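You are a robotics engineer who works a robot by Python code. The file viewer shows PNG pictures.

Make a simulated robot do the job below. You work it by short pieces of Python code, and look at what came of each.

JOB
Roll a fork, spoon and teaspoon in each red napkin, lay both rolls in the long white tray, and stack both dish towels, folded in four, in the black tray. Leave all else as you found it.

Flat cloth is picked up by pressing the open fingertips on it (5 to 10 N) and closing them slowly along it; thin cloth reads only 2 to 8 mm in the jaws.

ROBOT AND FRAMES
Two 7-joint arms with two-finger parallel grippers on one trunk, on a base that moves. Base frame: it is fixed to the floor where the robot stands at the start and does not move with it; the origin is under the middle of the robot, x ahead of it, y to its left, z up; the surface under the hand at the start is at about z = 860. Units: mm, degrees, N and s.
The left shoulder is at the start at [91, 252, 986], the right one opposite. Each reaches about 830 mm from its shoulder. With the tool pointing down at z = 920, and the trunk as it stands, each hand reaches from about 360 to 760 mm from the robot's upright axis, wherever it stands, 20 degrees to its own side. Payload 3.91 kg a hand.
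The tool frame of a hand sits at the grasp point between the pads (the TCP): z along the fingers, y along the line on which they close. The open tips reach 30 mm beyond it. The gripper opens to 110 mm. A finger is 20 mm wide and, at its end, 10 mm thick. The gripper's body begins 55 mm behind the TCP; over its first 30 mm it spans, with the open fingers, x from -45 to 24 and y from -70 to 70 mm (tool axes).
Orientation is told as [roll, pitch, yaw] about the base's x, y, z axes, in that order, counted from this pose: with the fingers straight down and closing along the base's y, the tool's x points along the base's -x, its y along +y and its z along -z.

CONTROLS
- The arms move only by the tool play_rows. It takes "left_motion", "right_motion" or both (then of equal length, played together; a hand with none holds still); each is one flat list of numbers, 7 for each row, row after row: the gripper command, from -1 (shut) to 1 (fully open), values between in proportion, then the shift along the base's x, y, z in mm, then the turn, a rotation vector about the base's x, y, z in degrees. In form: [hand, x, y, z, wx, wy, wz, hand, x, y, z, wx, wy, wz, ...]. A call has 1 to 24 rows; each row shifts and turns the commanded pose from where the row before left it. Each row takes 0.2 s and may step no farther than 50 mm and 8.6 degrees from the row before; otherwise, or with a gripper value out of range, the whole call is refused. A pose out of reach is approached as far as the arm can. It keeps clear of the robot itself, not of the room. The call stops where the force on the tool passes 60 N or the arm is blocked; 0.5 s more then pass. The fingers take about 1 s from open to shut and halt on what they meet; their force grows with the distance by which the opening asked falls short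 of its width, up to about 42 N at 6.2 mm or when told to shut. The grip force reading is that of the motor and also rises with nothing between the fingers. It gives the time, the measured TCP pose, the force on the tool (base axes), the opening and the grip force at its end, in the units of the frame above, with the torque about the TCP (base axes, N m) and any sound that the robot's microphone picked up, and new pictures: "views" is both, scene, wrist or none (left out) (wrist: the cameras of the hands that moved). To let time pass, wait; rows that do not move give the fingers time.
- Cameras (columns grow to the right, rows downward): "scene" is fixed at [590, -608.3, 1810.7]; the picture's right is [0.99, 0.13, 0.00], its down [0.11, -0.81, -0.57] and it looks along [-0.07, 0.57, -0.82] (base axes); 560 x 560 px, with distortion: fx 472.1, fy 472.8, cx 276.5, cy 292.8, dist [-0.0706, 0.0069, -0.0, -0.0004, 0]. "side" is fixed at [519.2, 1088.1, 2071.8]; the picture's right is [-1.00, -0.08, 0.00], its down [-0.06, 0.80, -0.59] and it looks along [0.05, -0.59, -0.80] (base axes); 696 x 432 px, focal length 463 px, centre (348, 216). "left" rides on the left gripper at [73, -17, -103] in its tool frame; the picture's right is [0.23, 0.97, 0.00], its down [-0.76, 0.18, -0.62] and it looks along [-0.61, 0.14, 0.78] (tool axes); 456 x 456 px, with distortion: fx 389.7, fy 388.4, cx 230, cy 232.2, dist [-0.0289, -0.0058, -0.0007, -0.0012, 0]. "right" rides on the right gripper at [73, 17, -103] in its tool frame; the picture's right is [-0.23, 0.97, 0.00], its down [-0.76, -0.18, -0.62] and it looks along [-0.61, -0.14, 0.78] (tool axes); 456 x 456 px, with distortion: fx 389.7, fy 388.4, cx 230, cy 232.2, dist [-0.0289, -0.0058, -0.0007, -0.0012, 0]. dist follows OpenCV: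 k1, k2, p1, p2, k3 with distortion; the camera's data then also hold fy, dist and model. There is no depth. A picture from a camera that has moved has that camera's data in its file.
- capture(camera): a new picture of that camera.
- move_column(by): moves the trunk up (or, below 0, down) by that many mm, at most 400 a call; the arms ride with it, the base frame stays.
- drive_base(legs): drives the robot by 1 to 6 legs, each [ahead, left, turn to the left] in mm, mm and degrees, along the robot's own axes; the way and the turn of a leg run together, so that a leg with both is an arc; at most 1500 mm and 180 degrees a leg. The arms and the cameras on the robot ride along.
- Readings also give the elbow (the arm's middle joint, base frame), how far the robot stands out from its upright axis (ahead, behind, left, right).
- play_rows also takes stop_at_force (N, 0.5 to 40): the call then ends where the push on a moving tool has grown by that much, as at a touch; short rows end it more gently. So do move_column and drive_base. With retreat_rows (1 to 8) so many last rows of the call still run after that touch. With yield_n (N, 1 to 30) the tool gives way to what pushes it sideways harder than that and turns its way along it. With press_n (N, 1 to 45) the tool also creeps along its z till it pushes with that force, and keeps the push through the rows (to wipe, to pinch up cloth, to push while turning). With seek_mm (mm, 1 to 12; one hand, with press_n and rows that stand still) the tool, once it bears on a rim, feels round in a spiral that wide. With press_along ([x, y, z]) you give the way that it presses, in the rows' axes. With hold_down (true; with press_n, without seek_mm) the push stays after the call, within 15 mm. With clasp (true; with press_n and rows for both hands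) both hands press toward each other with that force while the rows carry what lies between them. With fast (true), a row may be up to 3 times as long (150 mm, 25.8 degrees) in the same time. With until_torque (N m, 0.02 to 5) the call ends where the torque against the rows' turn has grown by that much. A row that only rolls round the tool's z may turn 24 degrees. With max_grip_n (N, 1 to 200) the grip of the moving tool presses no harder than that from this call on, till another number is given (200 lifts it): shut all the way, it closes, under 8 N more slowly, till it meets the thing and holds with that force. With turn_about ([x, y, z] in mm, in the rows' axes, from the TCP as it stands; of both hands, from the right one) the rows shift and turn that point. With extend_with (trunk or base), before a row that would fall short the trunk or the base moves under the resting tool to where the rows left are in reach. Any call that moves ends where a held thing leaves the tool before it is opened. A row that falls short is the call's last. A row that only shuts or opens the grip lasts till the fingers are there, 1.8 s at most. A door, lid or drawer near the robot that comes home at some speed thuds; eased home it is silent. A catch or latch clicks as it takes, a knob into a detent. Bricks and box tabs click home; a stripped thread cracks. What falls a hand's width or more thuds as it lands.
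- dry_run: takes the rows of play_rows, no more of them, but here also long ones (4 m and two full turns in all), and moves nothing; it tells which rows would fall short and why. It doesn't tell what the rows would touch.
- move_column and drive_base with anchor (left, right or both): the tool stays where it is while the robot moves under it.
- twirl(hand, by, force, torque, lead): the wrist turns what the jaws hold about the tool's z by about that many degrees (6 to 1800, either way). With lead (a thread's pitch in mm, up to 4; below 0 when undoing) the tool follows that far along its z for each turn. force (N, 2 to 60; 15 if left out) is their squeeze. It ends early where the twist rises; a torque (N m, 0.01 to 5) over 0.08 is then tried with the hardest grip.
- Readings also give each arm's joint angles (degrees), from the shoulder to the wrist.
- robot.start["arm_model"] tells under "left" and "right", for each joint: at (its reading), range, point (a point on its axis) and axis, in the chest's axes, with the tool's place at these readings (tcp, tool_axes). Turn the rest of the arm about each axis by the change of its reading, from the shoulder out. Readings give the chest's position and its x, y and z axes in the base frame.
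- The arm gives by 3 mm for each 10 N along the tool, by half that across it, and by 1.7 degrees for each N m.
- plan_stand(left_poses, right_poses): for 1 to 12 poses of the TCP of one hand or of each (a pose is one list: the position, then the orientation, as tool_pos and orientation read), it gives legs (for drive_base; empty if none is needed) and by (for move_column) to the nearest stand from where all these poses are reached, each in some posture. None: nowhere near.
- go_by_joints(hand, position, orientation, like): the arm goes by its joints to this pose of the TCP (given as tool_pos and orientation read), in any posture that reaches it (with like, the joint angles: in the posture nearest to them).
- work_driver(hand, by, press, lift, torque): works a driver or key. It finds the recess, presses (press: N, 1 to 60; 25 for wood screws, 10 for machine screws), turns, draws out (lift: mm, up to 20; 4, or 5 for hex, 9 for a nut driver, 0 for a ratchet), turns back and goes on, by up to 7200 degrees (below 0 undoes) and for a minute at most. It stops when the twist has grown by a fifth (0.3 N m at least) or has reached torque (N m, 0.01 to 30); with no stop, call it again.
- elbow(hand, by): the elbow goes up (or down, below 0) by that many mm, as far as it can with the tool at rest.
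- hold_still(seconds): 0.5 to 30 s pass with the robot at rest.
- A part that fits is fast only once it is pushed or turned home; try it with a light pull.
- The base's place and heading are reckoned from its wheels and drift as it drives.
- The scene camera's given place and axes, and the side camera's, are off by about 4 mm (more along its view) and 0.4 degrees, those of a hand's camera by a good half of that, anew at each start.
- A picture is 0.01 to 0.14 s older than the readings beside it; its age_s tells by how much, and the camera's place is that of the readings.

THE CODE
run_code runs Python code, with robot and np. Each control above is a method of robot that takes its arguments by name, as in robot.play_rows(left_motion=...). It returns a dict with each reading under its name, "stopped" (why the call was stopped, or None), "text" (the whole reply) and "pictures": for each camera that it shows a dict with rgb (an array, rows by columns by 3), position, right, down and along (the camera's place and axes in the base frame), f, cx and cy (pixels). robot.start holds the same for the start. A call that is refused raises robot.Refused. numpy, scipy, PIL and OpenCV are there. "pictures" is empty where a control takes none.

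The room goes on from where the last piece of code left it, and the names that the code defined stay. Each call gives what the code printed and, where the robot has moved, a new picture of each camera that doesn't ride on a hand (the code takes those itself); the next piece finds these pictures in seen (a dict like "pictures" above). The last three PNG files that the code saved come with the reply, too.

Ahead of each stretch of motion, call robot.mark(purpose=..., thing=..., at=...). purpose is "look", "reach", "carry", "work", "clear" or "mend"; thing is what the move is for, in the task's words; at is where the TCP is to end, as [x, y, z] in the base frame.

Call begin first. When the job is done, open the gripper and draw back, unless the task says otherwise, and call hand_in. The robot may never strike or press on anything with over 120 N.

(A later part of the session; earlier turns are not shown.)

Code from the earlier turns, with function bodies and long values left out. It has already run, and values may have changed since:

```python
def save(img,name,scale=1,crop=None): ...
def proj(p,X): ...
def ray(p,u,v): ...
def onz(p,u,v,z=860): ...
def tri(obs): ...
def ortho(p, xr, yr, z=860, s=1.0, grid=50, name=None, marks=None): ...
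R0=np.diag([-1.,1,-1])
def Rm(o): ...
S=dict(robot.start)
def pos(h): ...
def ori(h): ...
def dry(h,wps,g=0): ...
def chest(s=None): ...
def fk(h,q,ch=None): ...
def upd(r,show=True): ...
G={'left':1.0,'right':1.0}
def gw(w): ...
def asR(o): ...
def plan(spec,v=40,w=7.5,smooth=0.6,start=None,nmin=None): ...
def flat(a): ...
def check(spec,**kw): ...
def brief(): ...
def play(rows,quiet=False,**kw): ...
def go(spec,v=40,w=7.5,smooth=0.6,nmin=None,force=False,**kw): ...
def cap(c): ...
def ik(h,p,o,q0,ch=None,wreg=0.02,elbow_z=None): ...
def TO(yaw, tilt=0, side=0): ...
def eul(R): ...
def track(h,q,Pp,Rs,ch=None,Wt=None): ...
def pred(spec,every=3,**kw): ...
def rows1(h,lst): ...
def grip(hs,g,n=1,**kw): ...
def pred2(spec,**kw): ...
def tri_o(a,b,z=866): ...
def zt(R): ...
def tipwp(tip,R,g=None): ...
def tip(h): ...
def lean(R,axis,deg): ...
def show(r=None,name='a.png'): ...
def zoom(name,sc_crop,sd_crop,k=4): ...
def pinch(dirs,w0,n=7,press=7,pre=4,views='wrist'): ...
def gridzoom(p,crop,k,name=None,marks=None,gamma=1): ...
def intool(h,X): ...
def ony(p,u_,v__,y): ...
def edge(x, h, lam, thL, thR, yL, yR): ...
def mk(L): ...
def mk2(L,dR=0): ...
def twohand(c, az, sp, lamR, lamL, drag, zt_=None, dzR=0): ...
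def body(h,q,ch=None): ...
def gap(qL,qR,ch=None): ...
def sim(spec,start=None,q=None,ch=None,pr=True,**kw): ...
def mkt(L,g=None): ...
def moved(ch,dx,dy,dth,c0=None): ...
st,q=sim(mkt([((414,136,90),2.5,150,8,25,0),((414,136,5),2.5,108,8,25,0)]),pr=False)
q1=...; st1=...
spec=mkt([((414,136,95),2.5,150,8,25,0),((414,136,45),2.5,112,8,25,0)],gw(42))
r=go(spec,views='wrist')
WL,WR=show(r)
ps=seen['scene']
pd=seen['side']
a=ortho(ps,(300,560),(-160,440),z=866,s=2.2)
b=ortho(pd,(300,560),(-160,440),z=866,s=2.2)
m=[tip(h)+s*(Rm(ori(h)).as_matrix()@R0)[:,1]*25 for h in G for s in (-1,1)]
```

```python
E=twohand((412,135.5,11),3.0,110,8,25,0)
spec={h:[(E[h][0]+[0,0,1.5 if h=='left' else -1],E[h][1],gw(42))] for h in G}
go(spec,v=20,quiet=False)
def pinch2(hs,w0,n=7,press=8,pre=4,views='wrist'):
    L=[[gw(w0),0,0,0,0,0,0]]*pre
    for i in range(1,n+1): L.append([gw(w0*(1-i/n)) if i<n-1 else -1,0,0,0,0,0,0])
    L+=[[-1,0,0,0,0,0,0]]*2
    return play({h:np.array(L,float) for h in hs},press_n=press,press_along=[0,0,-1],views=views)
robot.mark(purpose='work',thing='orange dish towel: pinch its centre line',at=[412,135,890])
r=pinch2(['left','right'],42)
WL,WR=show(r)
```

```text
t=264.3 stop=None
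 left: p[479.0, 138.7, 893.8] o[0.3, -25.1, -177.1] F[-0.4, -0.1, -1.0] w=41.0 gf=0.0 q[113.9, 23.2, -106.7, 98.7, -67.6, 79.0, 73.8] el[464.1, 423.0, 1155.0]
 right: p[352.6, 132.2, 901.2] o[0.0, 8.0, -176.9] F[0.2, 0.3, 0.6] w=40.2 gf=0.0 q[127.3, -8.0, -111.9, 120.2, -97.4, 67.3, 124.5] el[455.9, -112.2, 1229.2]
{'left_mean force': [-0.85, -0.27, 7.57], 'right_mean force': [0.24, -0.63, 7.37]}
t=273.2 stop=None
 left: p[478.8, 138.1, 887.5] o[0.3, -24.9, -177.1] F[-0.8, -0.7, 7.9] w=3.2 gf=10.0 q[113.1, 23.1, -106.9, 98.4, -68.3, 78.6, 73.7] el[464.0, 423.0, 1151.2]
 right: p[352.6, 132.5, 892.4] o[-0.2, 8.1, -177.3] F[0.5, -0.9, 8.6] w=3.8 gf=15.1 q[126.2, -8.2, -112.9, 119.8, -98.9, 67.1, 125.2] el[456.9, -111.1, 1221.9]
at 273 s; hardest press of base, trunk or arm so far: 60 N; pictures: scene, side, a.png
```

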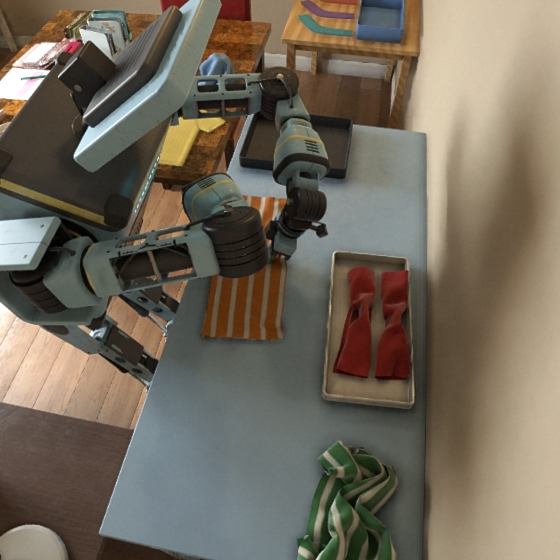

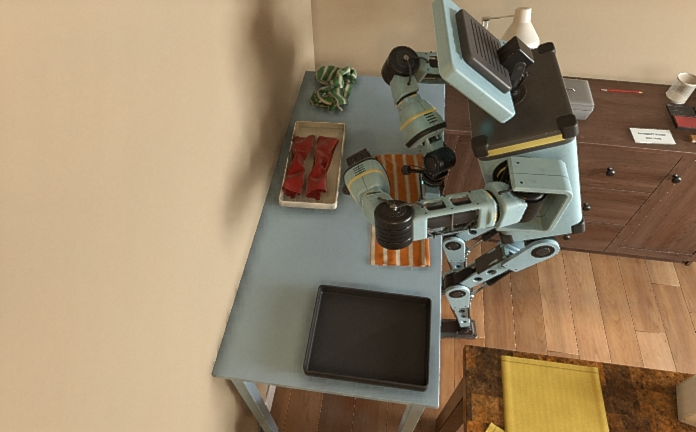

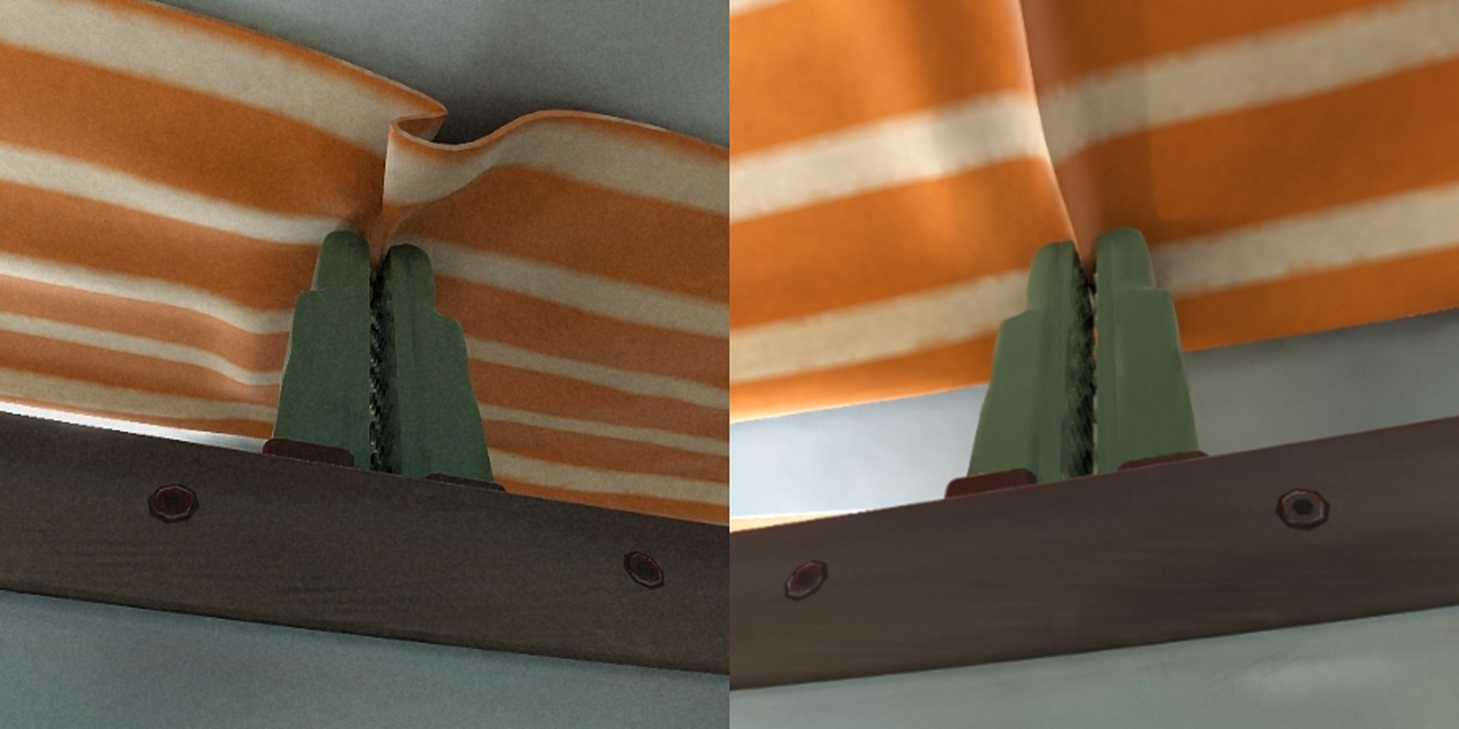

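```python
ps2=seen['scene']; pd2=seen['side']
a=ortho(ps2,(310,560),(-150,-10),z=866,s=4,grid=20); a0=ortho(ps,(310,560),(-150,-10),z=866,s=4,grid=20)
b=ortho(pd2,(310,560),(300,420),z=866,s=4,grid=20); b0=ortho(pd,(310,560),(300,420),z=866,s=4,grid=20)
save(np.hstack([b0,b,a0,a]),'o1.png',0.9)
gridzoom(WL,(120,30,340,200),5,'g1.png',gamma=0.6)
```

```text
at 273 s; hardest press of base, trunk or arm so far: 60 N; pictures: o1.png, g1.png
```

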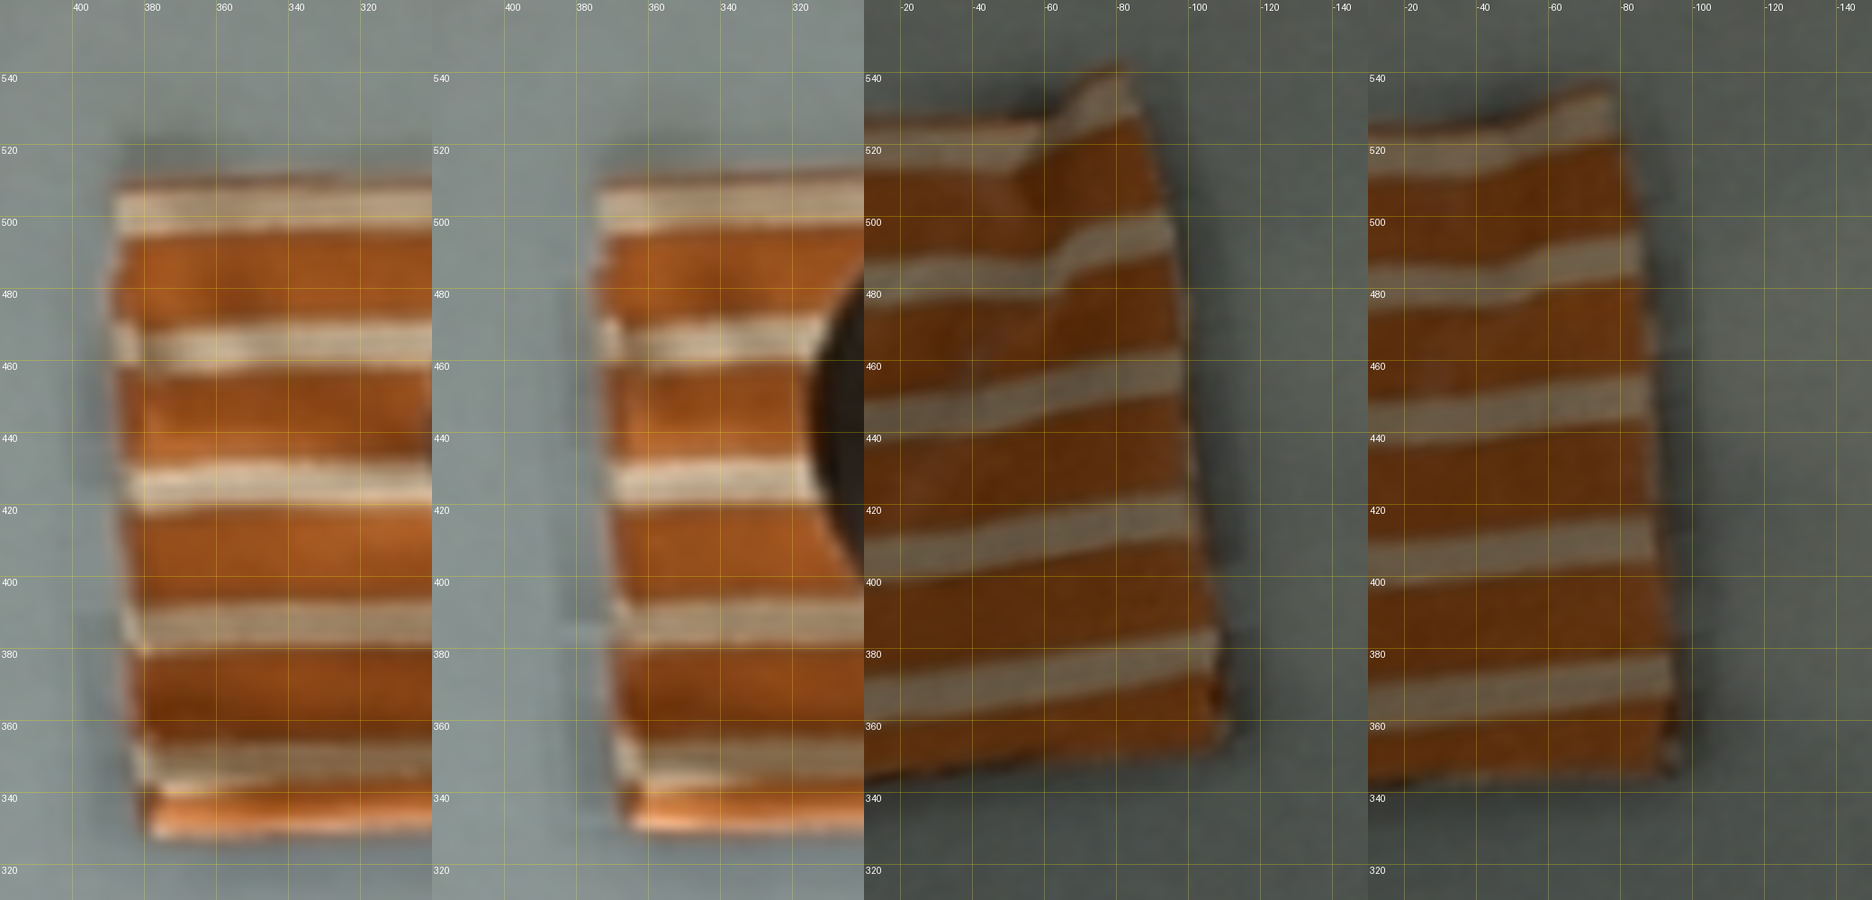

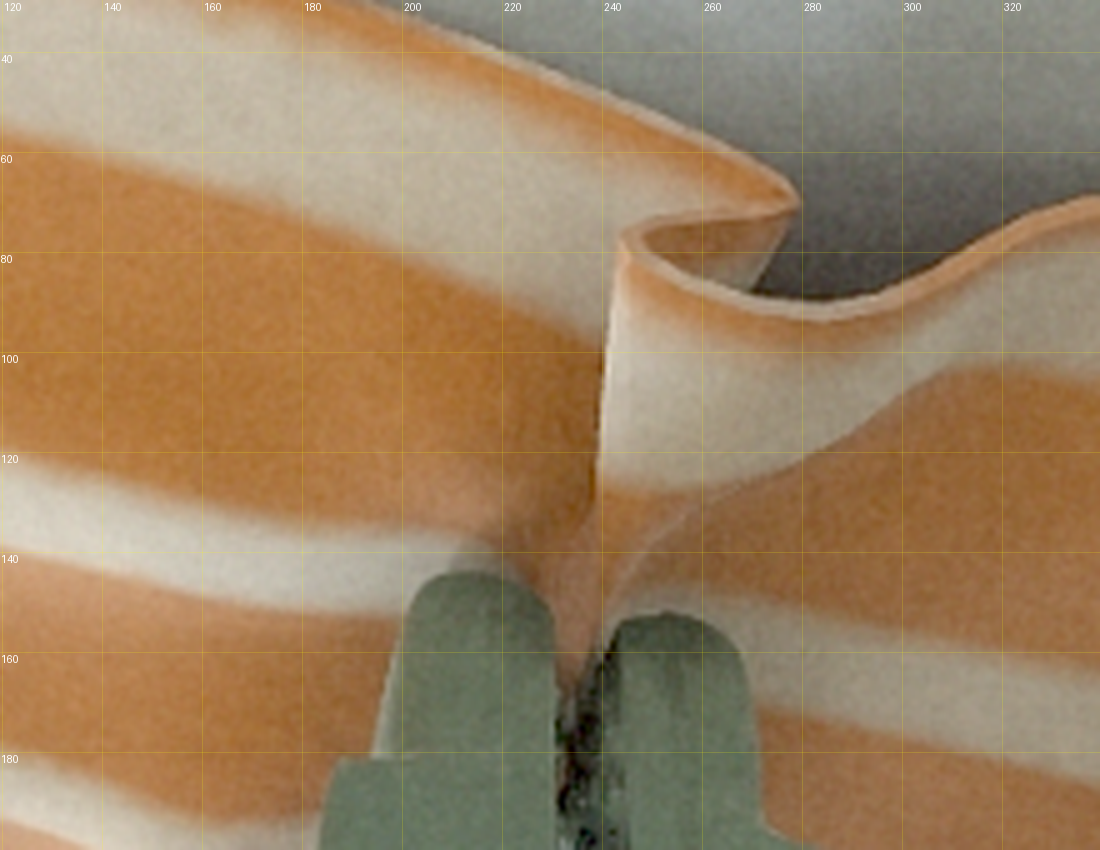

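```python
robot.mark(purpose='work',thing='orange dish towel: lift by its centre line for the second fold',at=[420,136,1030])
spec=mkt([((413,135.5,60),3,111,8,25,0),((418,135.5,140),3,111,8,25,0)],-1)
r=go(spec,v=25,views='wrist')
WL,WR=show(r)
a,b=zoom('z.png',(190,150,340,350),(330,120,470,290),k=4)
```

```text
t=275.1 stop=None
 left: p[485.6, 140.8, 1018.2] o[0.0, -25.0, -177.0] F[-0.8, -0.3, -1.1] w=3.0 gf=9.3 q[124.3, 25.1, -98.3, 99.9, -57.1, 90.2, 76.7] el[457.0, 432.9, 1215.0]
 right: p[358.8, 132.5, 1028.7] o[0.2, 7.6, -176.7] F[0.6, 0.2, 0.1] w=3.8 gf=15.5 q[138.0, -1.4, -95.3, 120.1, -78.7, 76.8, 115.2] el[441.2, -147.1, 1295.1]
at 275 s; hardest press of base, trunk or arm so far: 60 N; pictures: scene, side, a.png, z.png
```

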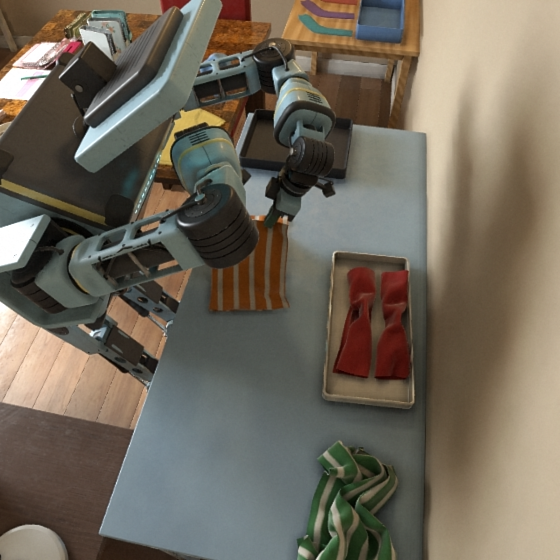

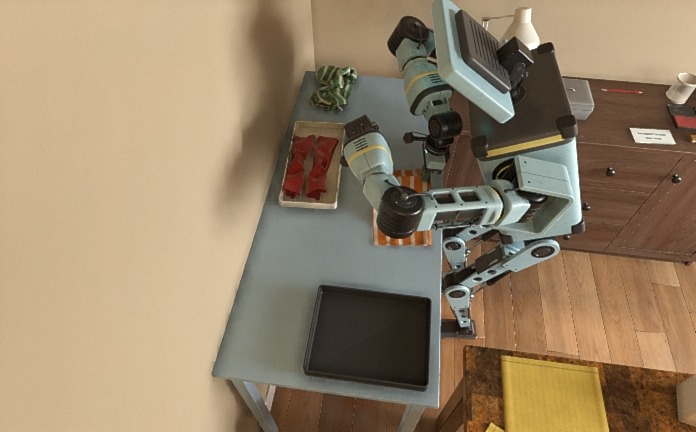

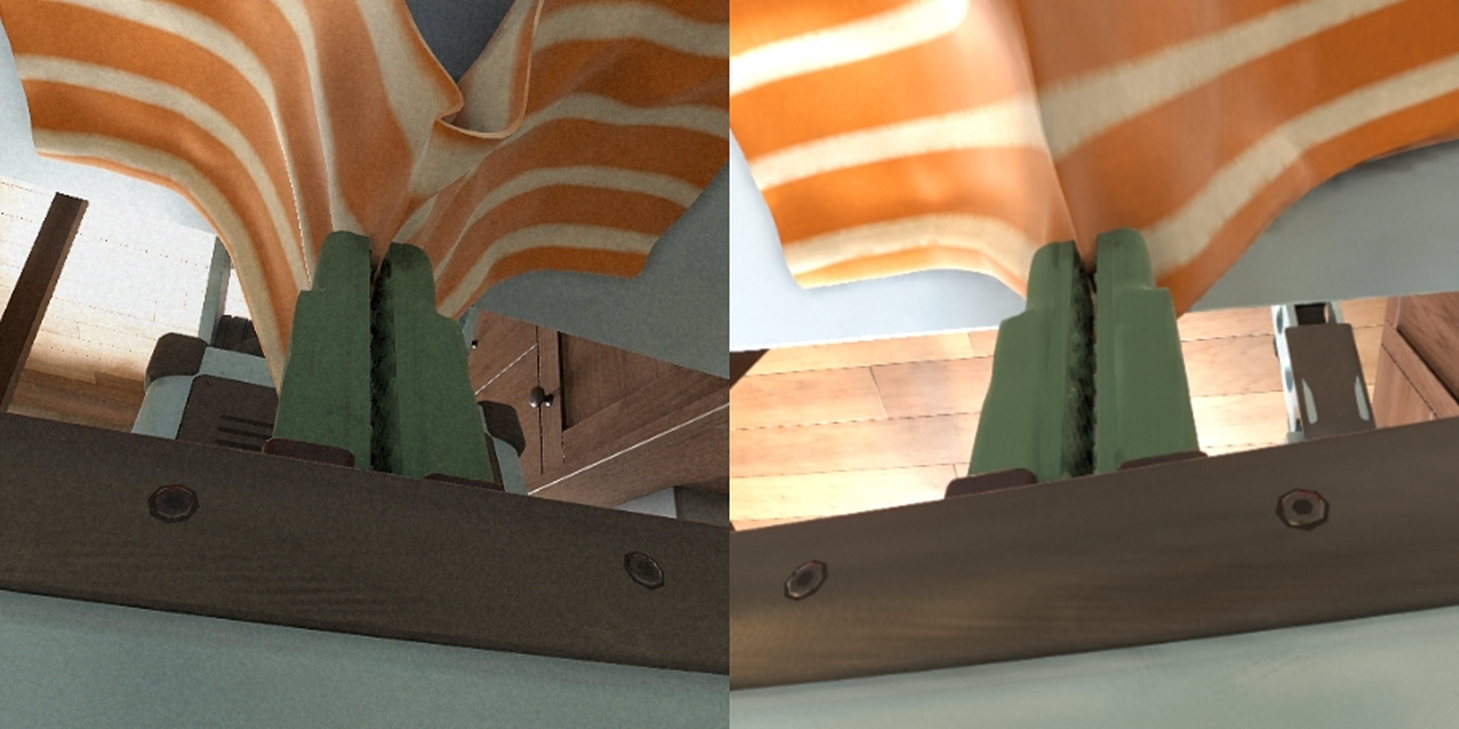

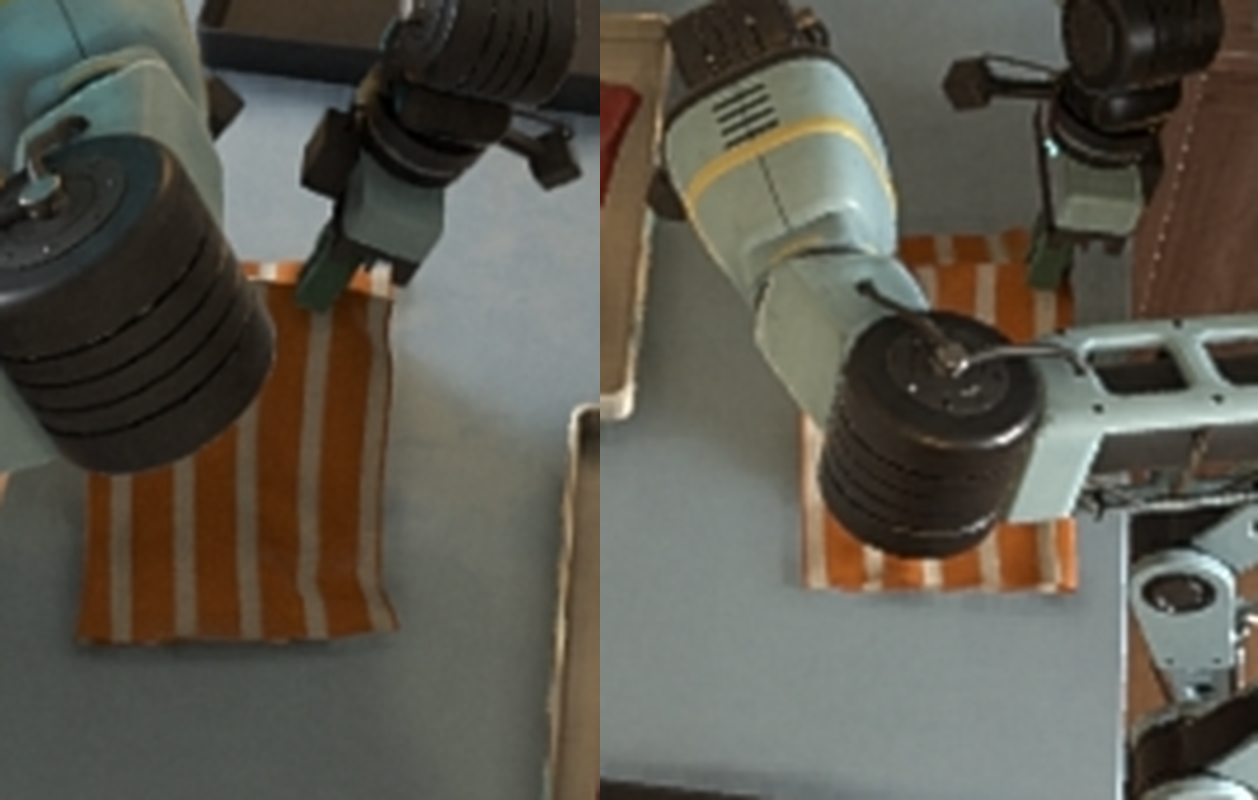

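```python
robot.mark(purpose='carry',thing='orange dish towel to the black tray',at=[560,230,1200])
spec=mkt([((425,136,235),4,111,9,25,0),((470,155,305),25,111,15,20,0),((570,225,325),62,111,30,12,-15)],-1)
st1,q1=sim(spec,v=30,w=5)
r=go(spec,v=30,w=5,views='wrist')
WL,WR=show(r)
```

```text
left margins [ 23.  48.  49.  44. 103.  14.  61.] end [147.  48. -97.  95. -61.  87. 111.] el [ 358.  547. 1294.] minelz 1215 err 0.3
  right margins [24. 22. 52. 24. 73. 25. 57.] end [139.   8. -80.  97. -91.  80.  27.] el [ 436. -200. 1308.] minelz 1295 err 0.1
  gap min 39 end 71 rows 18
Traceback (most recent call last):
  File "code96", line 4, in <module>
    r=go(spec,v=30,w=5,views='wrist')
  File "code6", line 66, in go
    if 'every row is in reach' not in t or 'short' in t: raise RuntimeError(t)
                                                         ^^^^^^^^^^^^^^^^^^^^^
RuntimeError: right hand would fall short: row 8 (row 8: the arm would meet the robot's body; short by 8.0 mm and 2.0 degrees; no clear posture reaches the last pose from here; it does with the base 71.0 mm ahead and 71.0 to the left; with extend_with the robot looks for a place from which the rows are in reach)
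at 275 s; hardest press of base, trunk or arm so far: 60 N; pictures: scene, side
```

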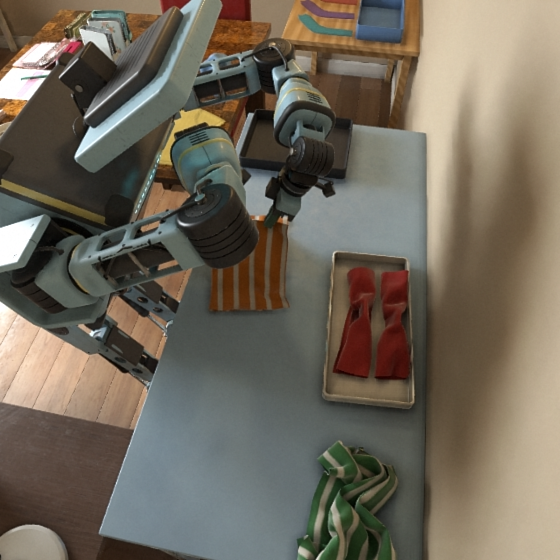

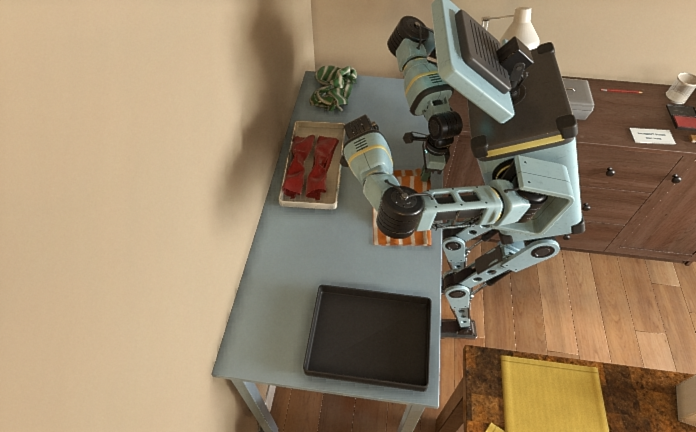

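```python
spec=mkt([((445,136,235),4,111,8,25,0),((515,155,300),25,111,14,20,0),((590,225,320),62,111,28,12,-12)],-1)
st1,q1=sim(spec,v=30,w=5)
r=go(spec,v=30,w=5,views='wrist')
WL,WR=show(r)
```

```text
left margins [ 24.  46.  49.  44. 104.  11.  64.] end [146.  44. -98.  88. -60.  89. 108.] el [ 374.  529. 1296.] minelz 1215 err 0.2
  right margins [26. 22. 52. 24. 76. 25. 57.] end [138.   7. -81.  91. -88.  80.  22.] el [ 440. -194. 1302.] minelz 1295 err 0.2
  gap min 39 end 65 rows 17
t=279.2 stop=None
 left: p[613.8, 281.5, 1202.6] o[12.2, -11.9, -120.8] F[-1.1, -1.9, 0.0] w=3.0 gf=9.1 q[145.9, 43.5, -98.8, 87.4, -59.5, 89.2, 107.4] el[374.1, 528.0, 1298.1]
 right: p[553.4, 166.9, 1206.2] o[13.6, 27.5, -111.6] F[1.0, 2.1, -0.4] w=3.5 gf=14.2 q[137.1, 6.6, -80.3, 91.1, -88.5, 80.0, 22.4] el[440.9, -193.8, 1299.0]
at 279 s; hardest press of base, trunk or arm so far: 60 N; pictures: scene, side, a.png
```

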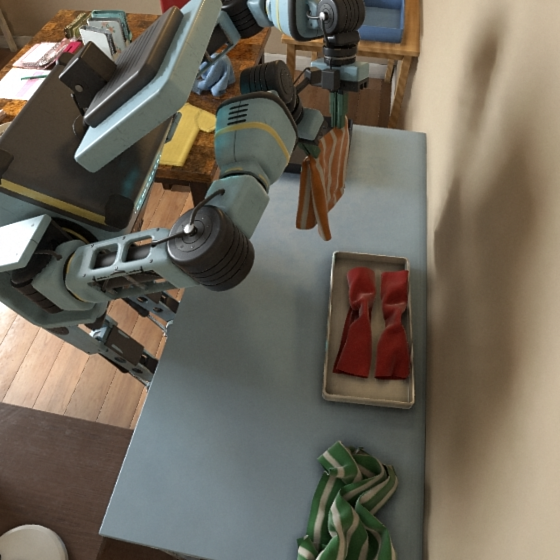

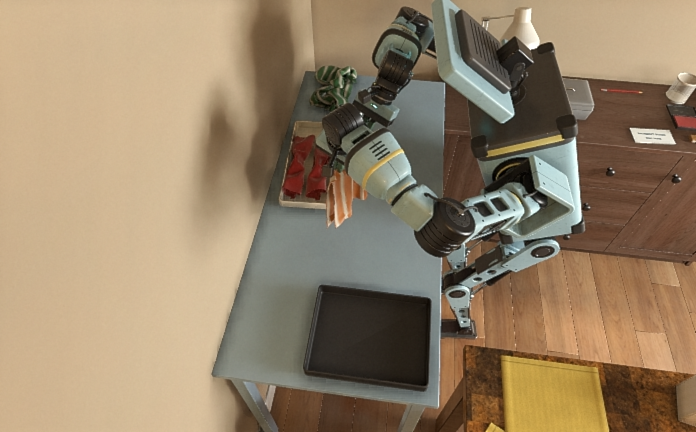

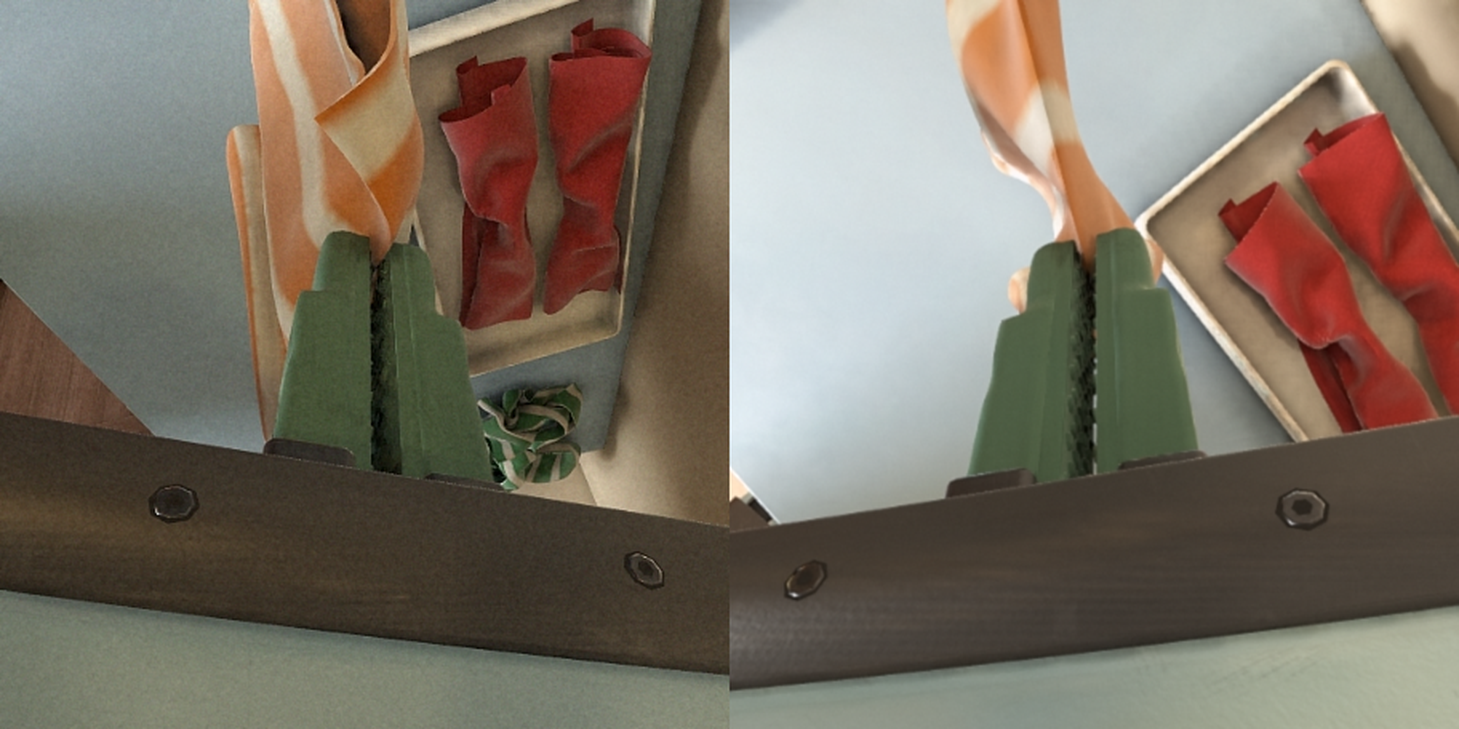

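```python
robot.mark(purpose='carry',thing='orange dish towel to the black tray',at=[490,560,1200])
r=upd(robot.drive_base(legs=[[10,163,20]]))
print(S['robot x, y, heading'])
WL,WR=show()
```

```text
clock: 281.8
left_tool_pos: [495.4, 615.3, 1201.8]
left_orientation: [12.2, -11.9, -100.9]
left_wrist_force: [-0.3, -2.3, 0.1]
left_moment: [-0.07, -0.01, -0.03]
left_gripper_width: 3.0
left_gripper_force: 8.4
left_joint angles: [145.9, 43.5, -98.8, 87.4, -59.5, 89.2, 107.4]
left_elbow: [185.9, 765.0, 1298.0]
right_tool_pos: [477.1, 486.3, 1205.8]
right_orientation: [13.6, 27.5, -91.7]
right_wrist_force: [0.1, 2.3, -0.6]
right_moment: [0.01, -0.01, -0.04]
right_gripper_width: 3.5
right_gripper_force: 14.8
right_joint angles: [137.1, 6.7, -80.3, 91.3, -88.5, 80.0, 22.7]
right_elbow: [495.8, 109.1, 1299.0]
trunk travel left (down, up): [-425.0, 89.0]
robot x, y, heading: [66.9, 239.3, 18.7]
stands out: [580.0, 280.0, 530.0, 320.0]
chest position: [104.5, 251.3, 1172.0]
chest axes: [[0.8636, 0.2959, -0.4081], [-0.3243, 0.946, -0.0004], [0.386, 0.1327, 0.9129]]
hardest press of base, trunk or arm so far: 60 N
stops so far: 2
[66.9, 239.3, 18.7]
at 282 s; hardest press of base, trunk or arm so far: 60 N; pictures: scene, side, a.png
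```

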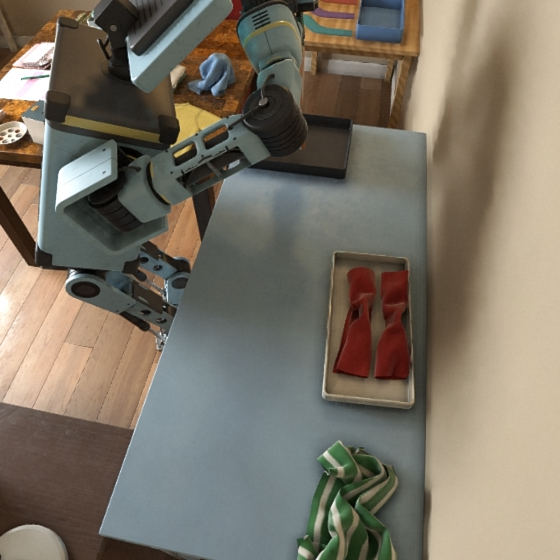

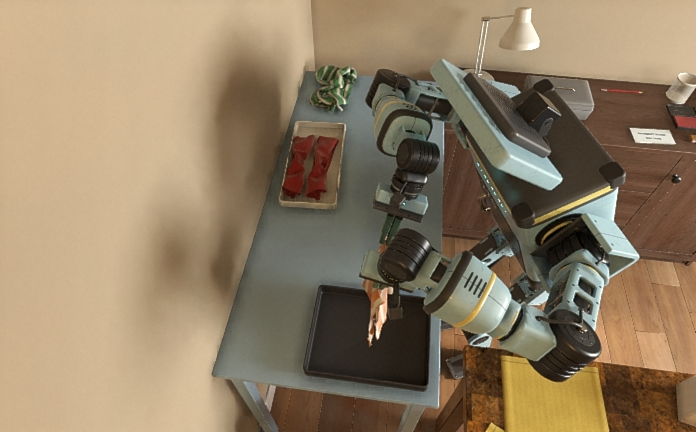

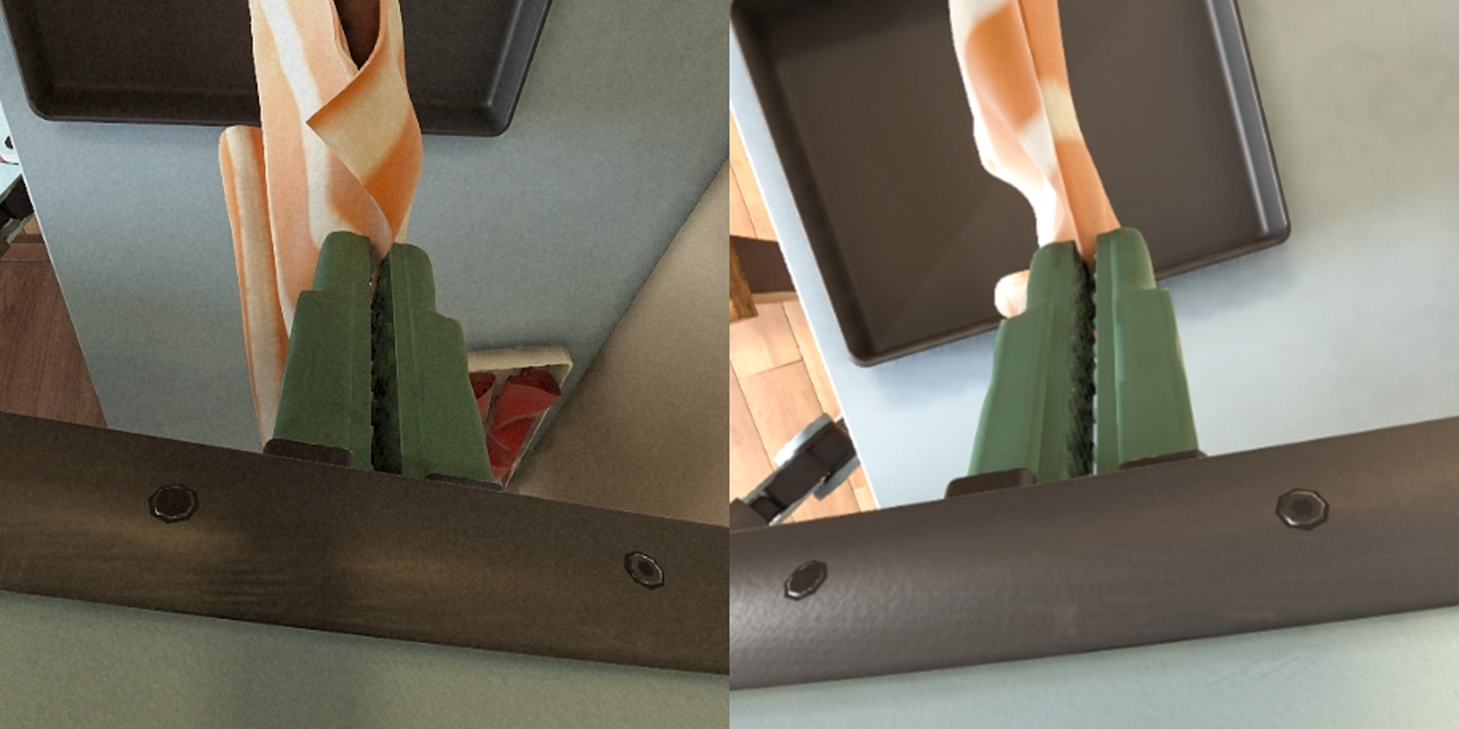

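```python
k=1.6
for nm,(ul,vl),(ur,vr) in [('near-right',(37,112),(858-729.6,364)),('far-right',(503,131),(1289-729.6,236))]:
    print(nm,tri([(WL,ul/k,vl/k),(WR,ur/k,vr/k)]), 'L',onz(WL,ul/k,vl/k,894).round(0),'R',onz(WR,ur/k,vr/k,900).round(0))
a=ortho(WL,(280,720),(420,780),z=894,s=1.6); b=ortho(WR,(280,720),(420,780),z=900,s=1.6); save(np.hstack([a,b]),'o1.png',1)
pd=seen['side']; gridzoom(pd,(340,240,420,360),8,'g1.png')
print('crease bottom corner',tri([(WL,240/k,130/k),(WR,(1010-729.6)/k,275/k)]), tip('left'),tip('right'))
```

```text
near-right (array([337.47949441, 488.75259321, 890.88385962]), [4.660856329273823, 4.660856329273765]) L [343. 491. 894.] R [335. 489. 900.]
far-right (array([654.01977592, 470.73707586, 888.90815644]), [2.21473583873896, 2.21473583873888]) L [654. 474. 894.] R [647. 471. 900.]
crease bottom corner (array([461.88438639, 510.18109607, 950.69642672]), [6.613119023265737, 6.613119023265784]) [ 500.48201677  608.16385103 1173.10769296] [ 484.5505863   499.54884976 1179.93580189]
at 282 s; hardest press of base, trunk or arm so far: 60 N; pictures: o1.png, g1.png
```

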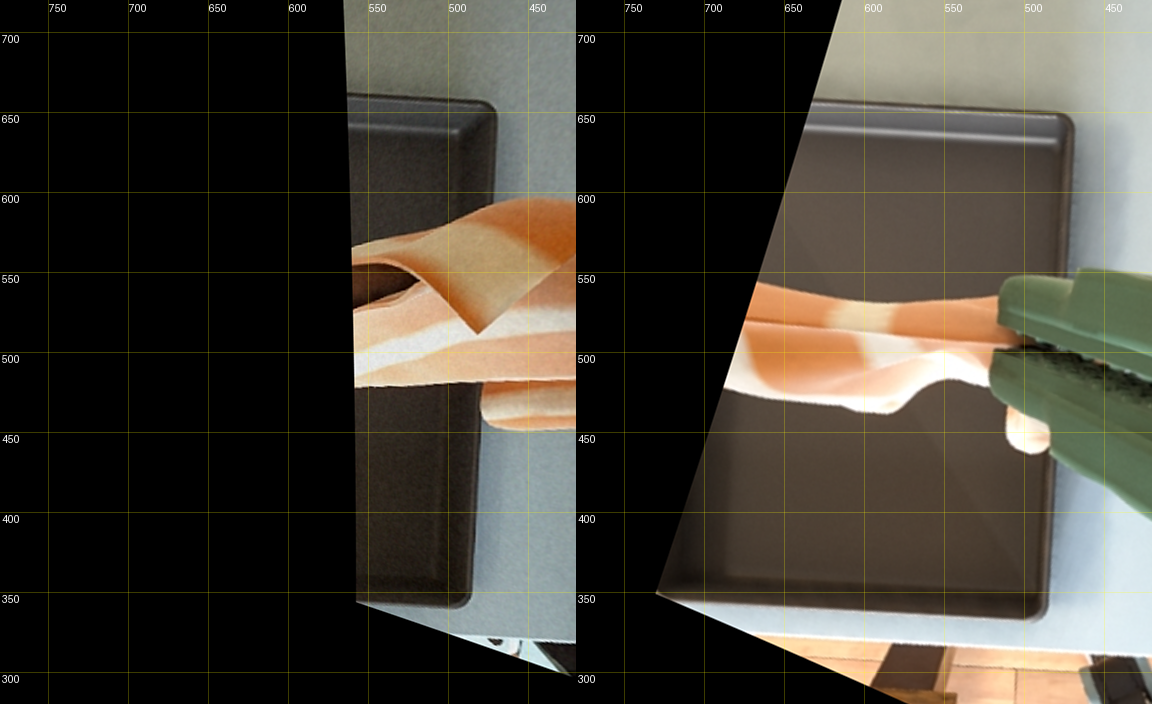

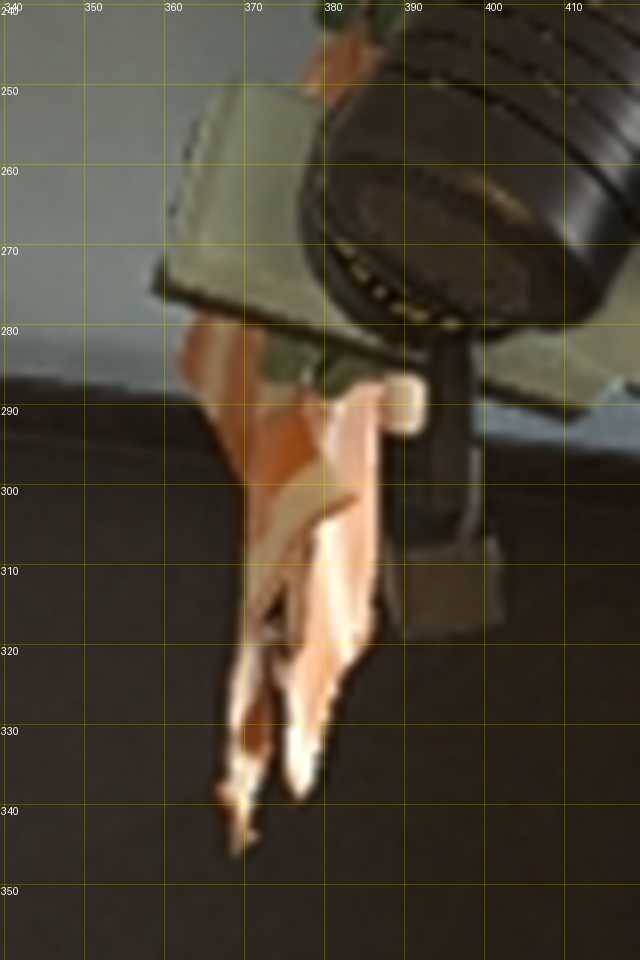

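```python
L1=[((600,575,305),86.5,110,30,10,-22),((630,577,252),87.5,109.5,30,10,-26)]
L2=[((612,578,234),87.5,109.5,30,10,-26),((570,580,208),87.5,109.5,30,10,-26),((500,583,145),87.5,109.5,30,10,-26),((440,586,85),87.5,109.5,28,10,-26),((390,588,38),87.5,109.5,26,10,-25)]
sim(mkt(L1+L2,-1),v=25); print(check(mkt(L1+L2,-1),v=25))
robot.mark(purpose='carry',thing='orange dish towel into the black tray',at=[390,588,920])
r=go(mkt(L1,-1),v=22,w=4,views='wrist')
WL,WR=show(r); pd=cap('side'); gridzoom(pd,(290,230,440,390),6,'g1.png',gamma=0.7)
```

```text
left margins [24. 59. 29. 15. 60. 26. 49.] end [ 125.   75. -118.  129. -104.   49.  123.] el [  43.  830. 1171.] minelz 1171 err 0.3
  right margins [ 33.  13.  42.  39.  34.  35. 123.] end [ 114.  -10. -105.  104. -130.   76.   49.] el [ 482.  204. 1157.] minelz 1157 err 0.0
  gap min 54 end 54 rows 21
every row is in reach
t=285.7 stop=None
 left: p[618.9, 637.2, 1132.6] o[26.3, -8.9, -96.8] F[-0.2, -1.4, 0.3] w=3.0 gf=8.5 q[134.2, 35.8, -99.6, 74.3, -72.4, 69.1, 103.9] el[242.0, 745.1, 1258.0]
 right: p[615.5, 508.1, 1135.2] o[29.5, 27.1, -78.4] F[0.2, 2.1, -0.5] w=3.5 gf=14.7 q[127.8, 7.6, -88.3, 78.9, -103.9, 66.7, 0.9] el[515.1, 110.0, 1244.2]
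at 286 s; hardest press of base, trunk or arm so far: 60 N; pictures: scene, side, a.png, g1.png
```

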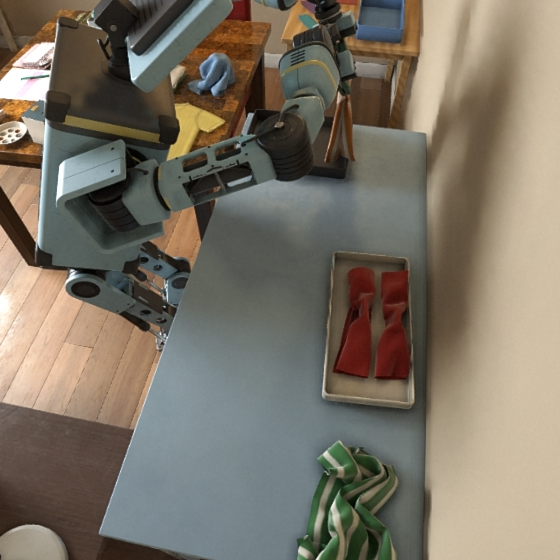

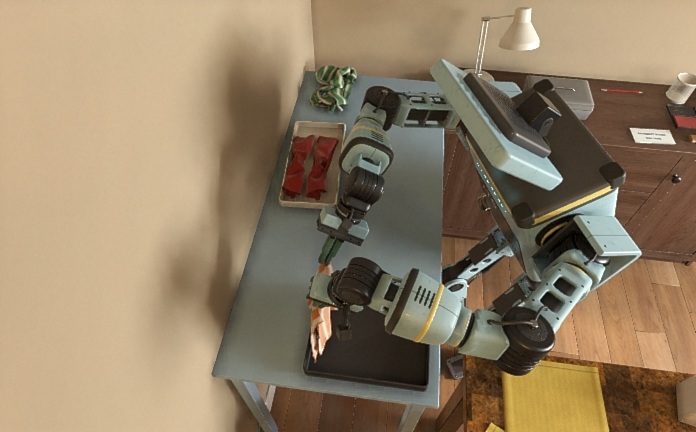

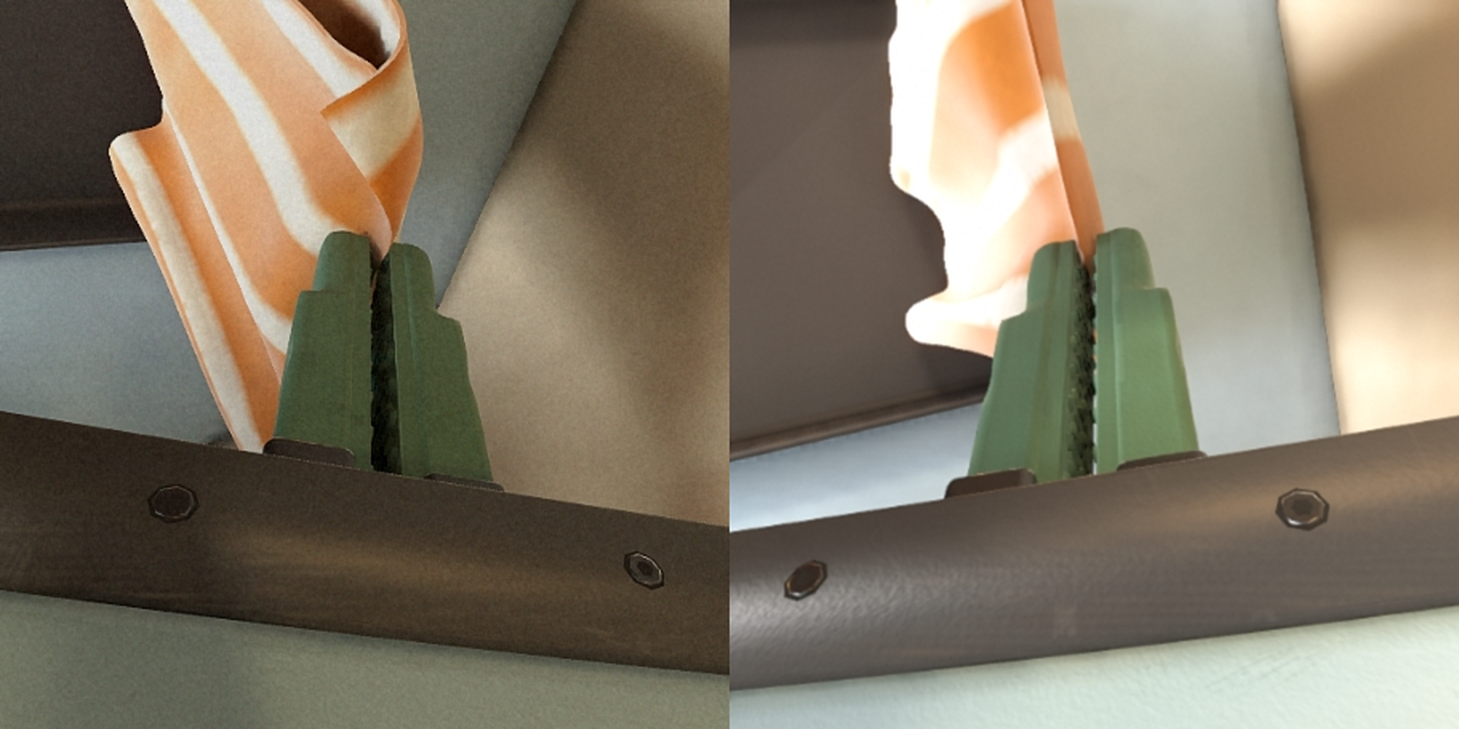

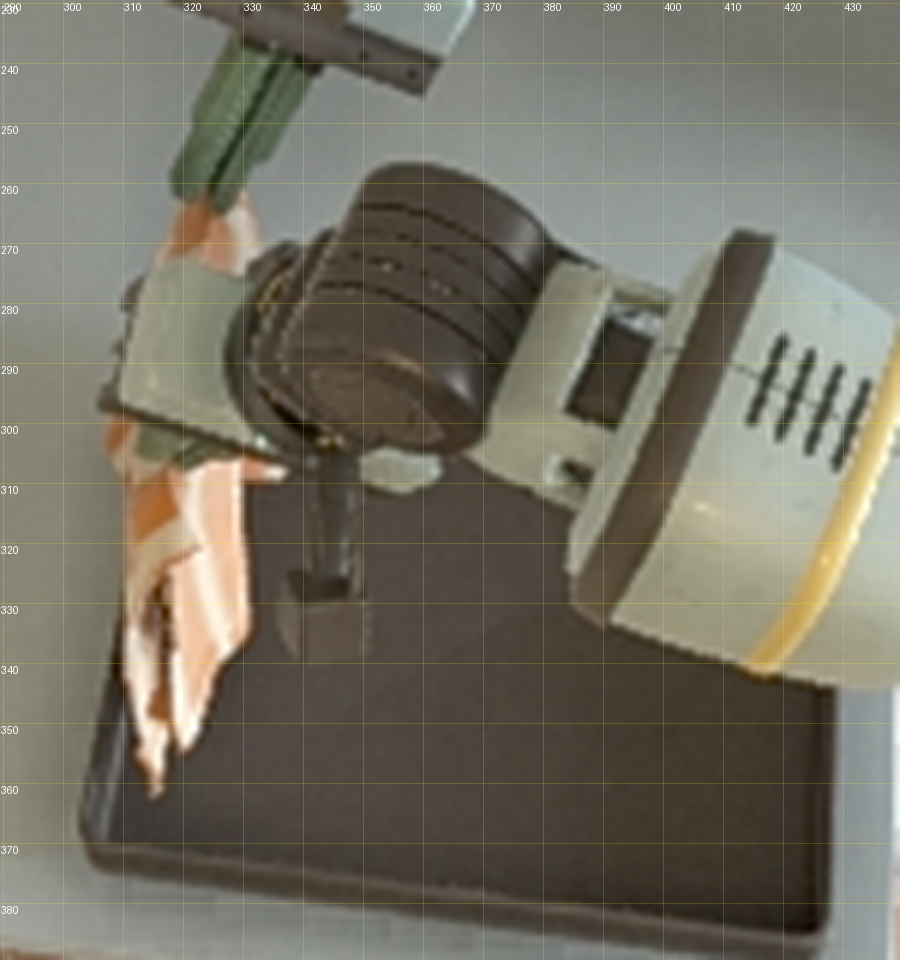

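```python
ps=cap('scene'); gridzoom(ps,(300,70,380,190),8,'g1.png',gamma=0.6)
print('near half crease corner',tri([(ps,327,162),(pd,336,308.5),(WL,112/1.6,145/1.6),(WR,(908-729.6)/1.6,318/1.6)]))
print('open corner', onz(pd,315,362,880), onz(pd,320,355,885))
```

```text
near half crease corner (array([594.2208644 , 529.50551135, 879.45152706]), [1.8431359292352847, 2.839229969762866, 3.0203915389840206, 5.123560586828185])
open corner [636.61821163 686.08643231 880.        ] [625.32366899 668.44227169 885.        ]
at 288 s; hardest press of base, trunk or arm so far: 60 N; pictures: g1.png
```

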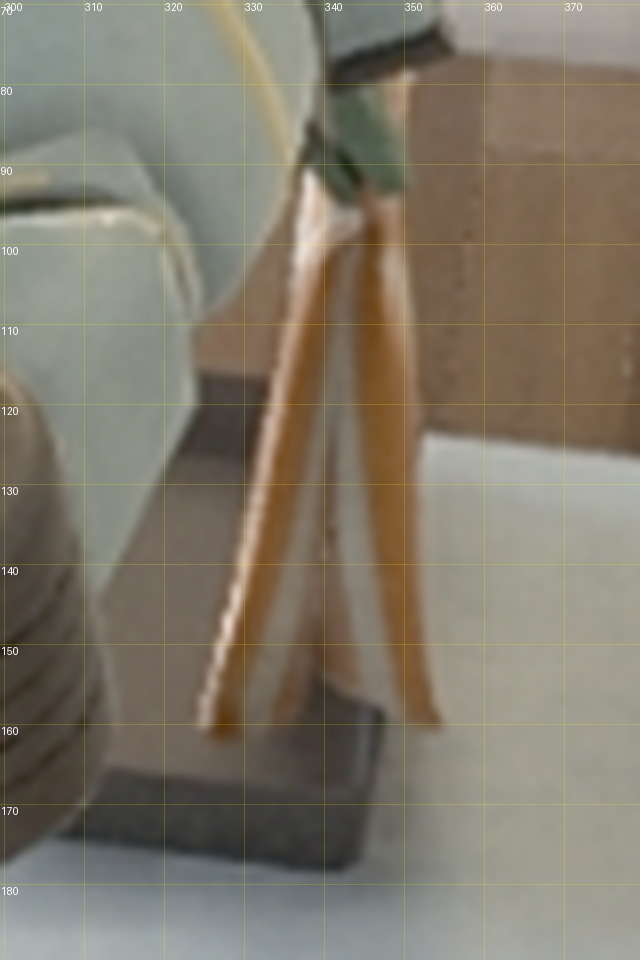

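```python
L2=[((618,577,236),87.5,109.5,30,10,-26),((575,578,208),87.5,109.5,30,10,-26),((505,581,145),87.5,109.5,30,10,-26),((450,583,90),87.5,109.5,28,10,-26)]
r=go(mkt(L2,-1),v=18,w=4,views='wrist')
WL,WR=show(r); pd=cap('side'); gridzoom(pd,(290,250,440,400),6,'g1.png',gamma=0.7)
```

```text
t=291.0 stop=None
 left: p[440.3, 643.2, 970.8] o[26.2, -9.1, -97.0] F[-0.1, -1.5, 0.5] w=3.0 gf=8.6 q[128.9, 66.4, -112.0, 120.5, -94.5, 52.5, 121.3] el[92.8, 824.0, 1192.9]
 right: p[435.9, 514.8, 974.4] o[28.9, 24.8, -79.2] F[-0.1, 1.8, -0.2] w=3.5 gf=14.6 q[119.1, -1.8, -100.7, 104.4, -126.1, 72.4, 40.1] el[504.0, 163.9, 1187.1]
at 291 s; hardest press of base, trunk or arm so far: 60 N; pictures: scene, side, a.png, g1.png
```

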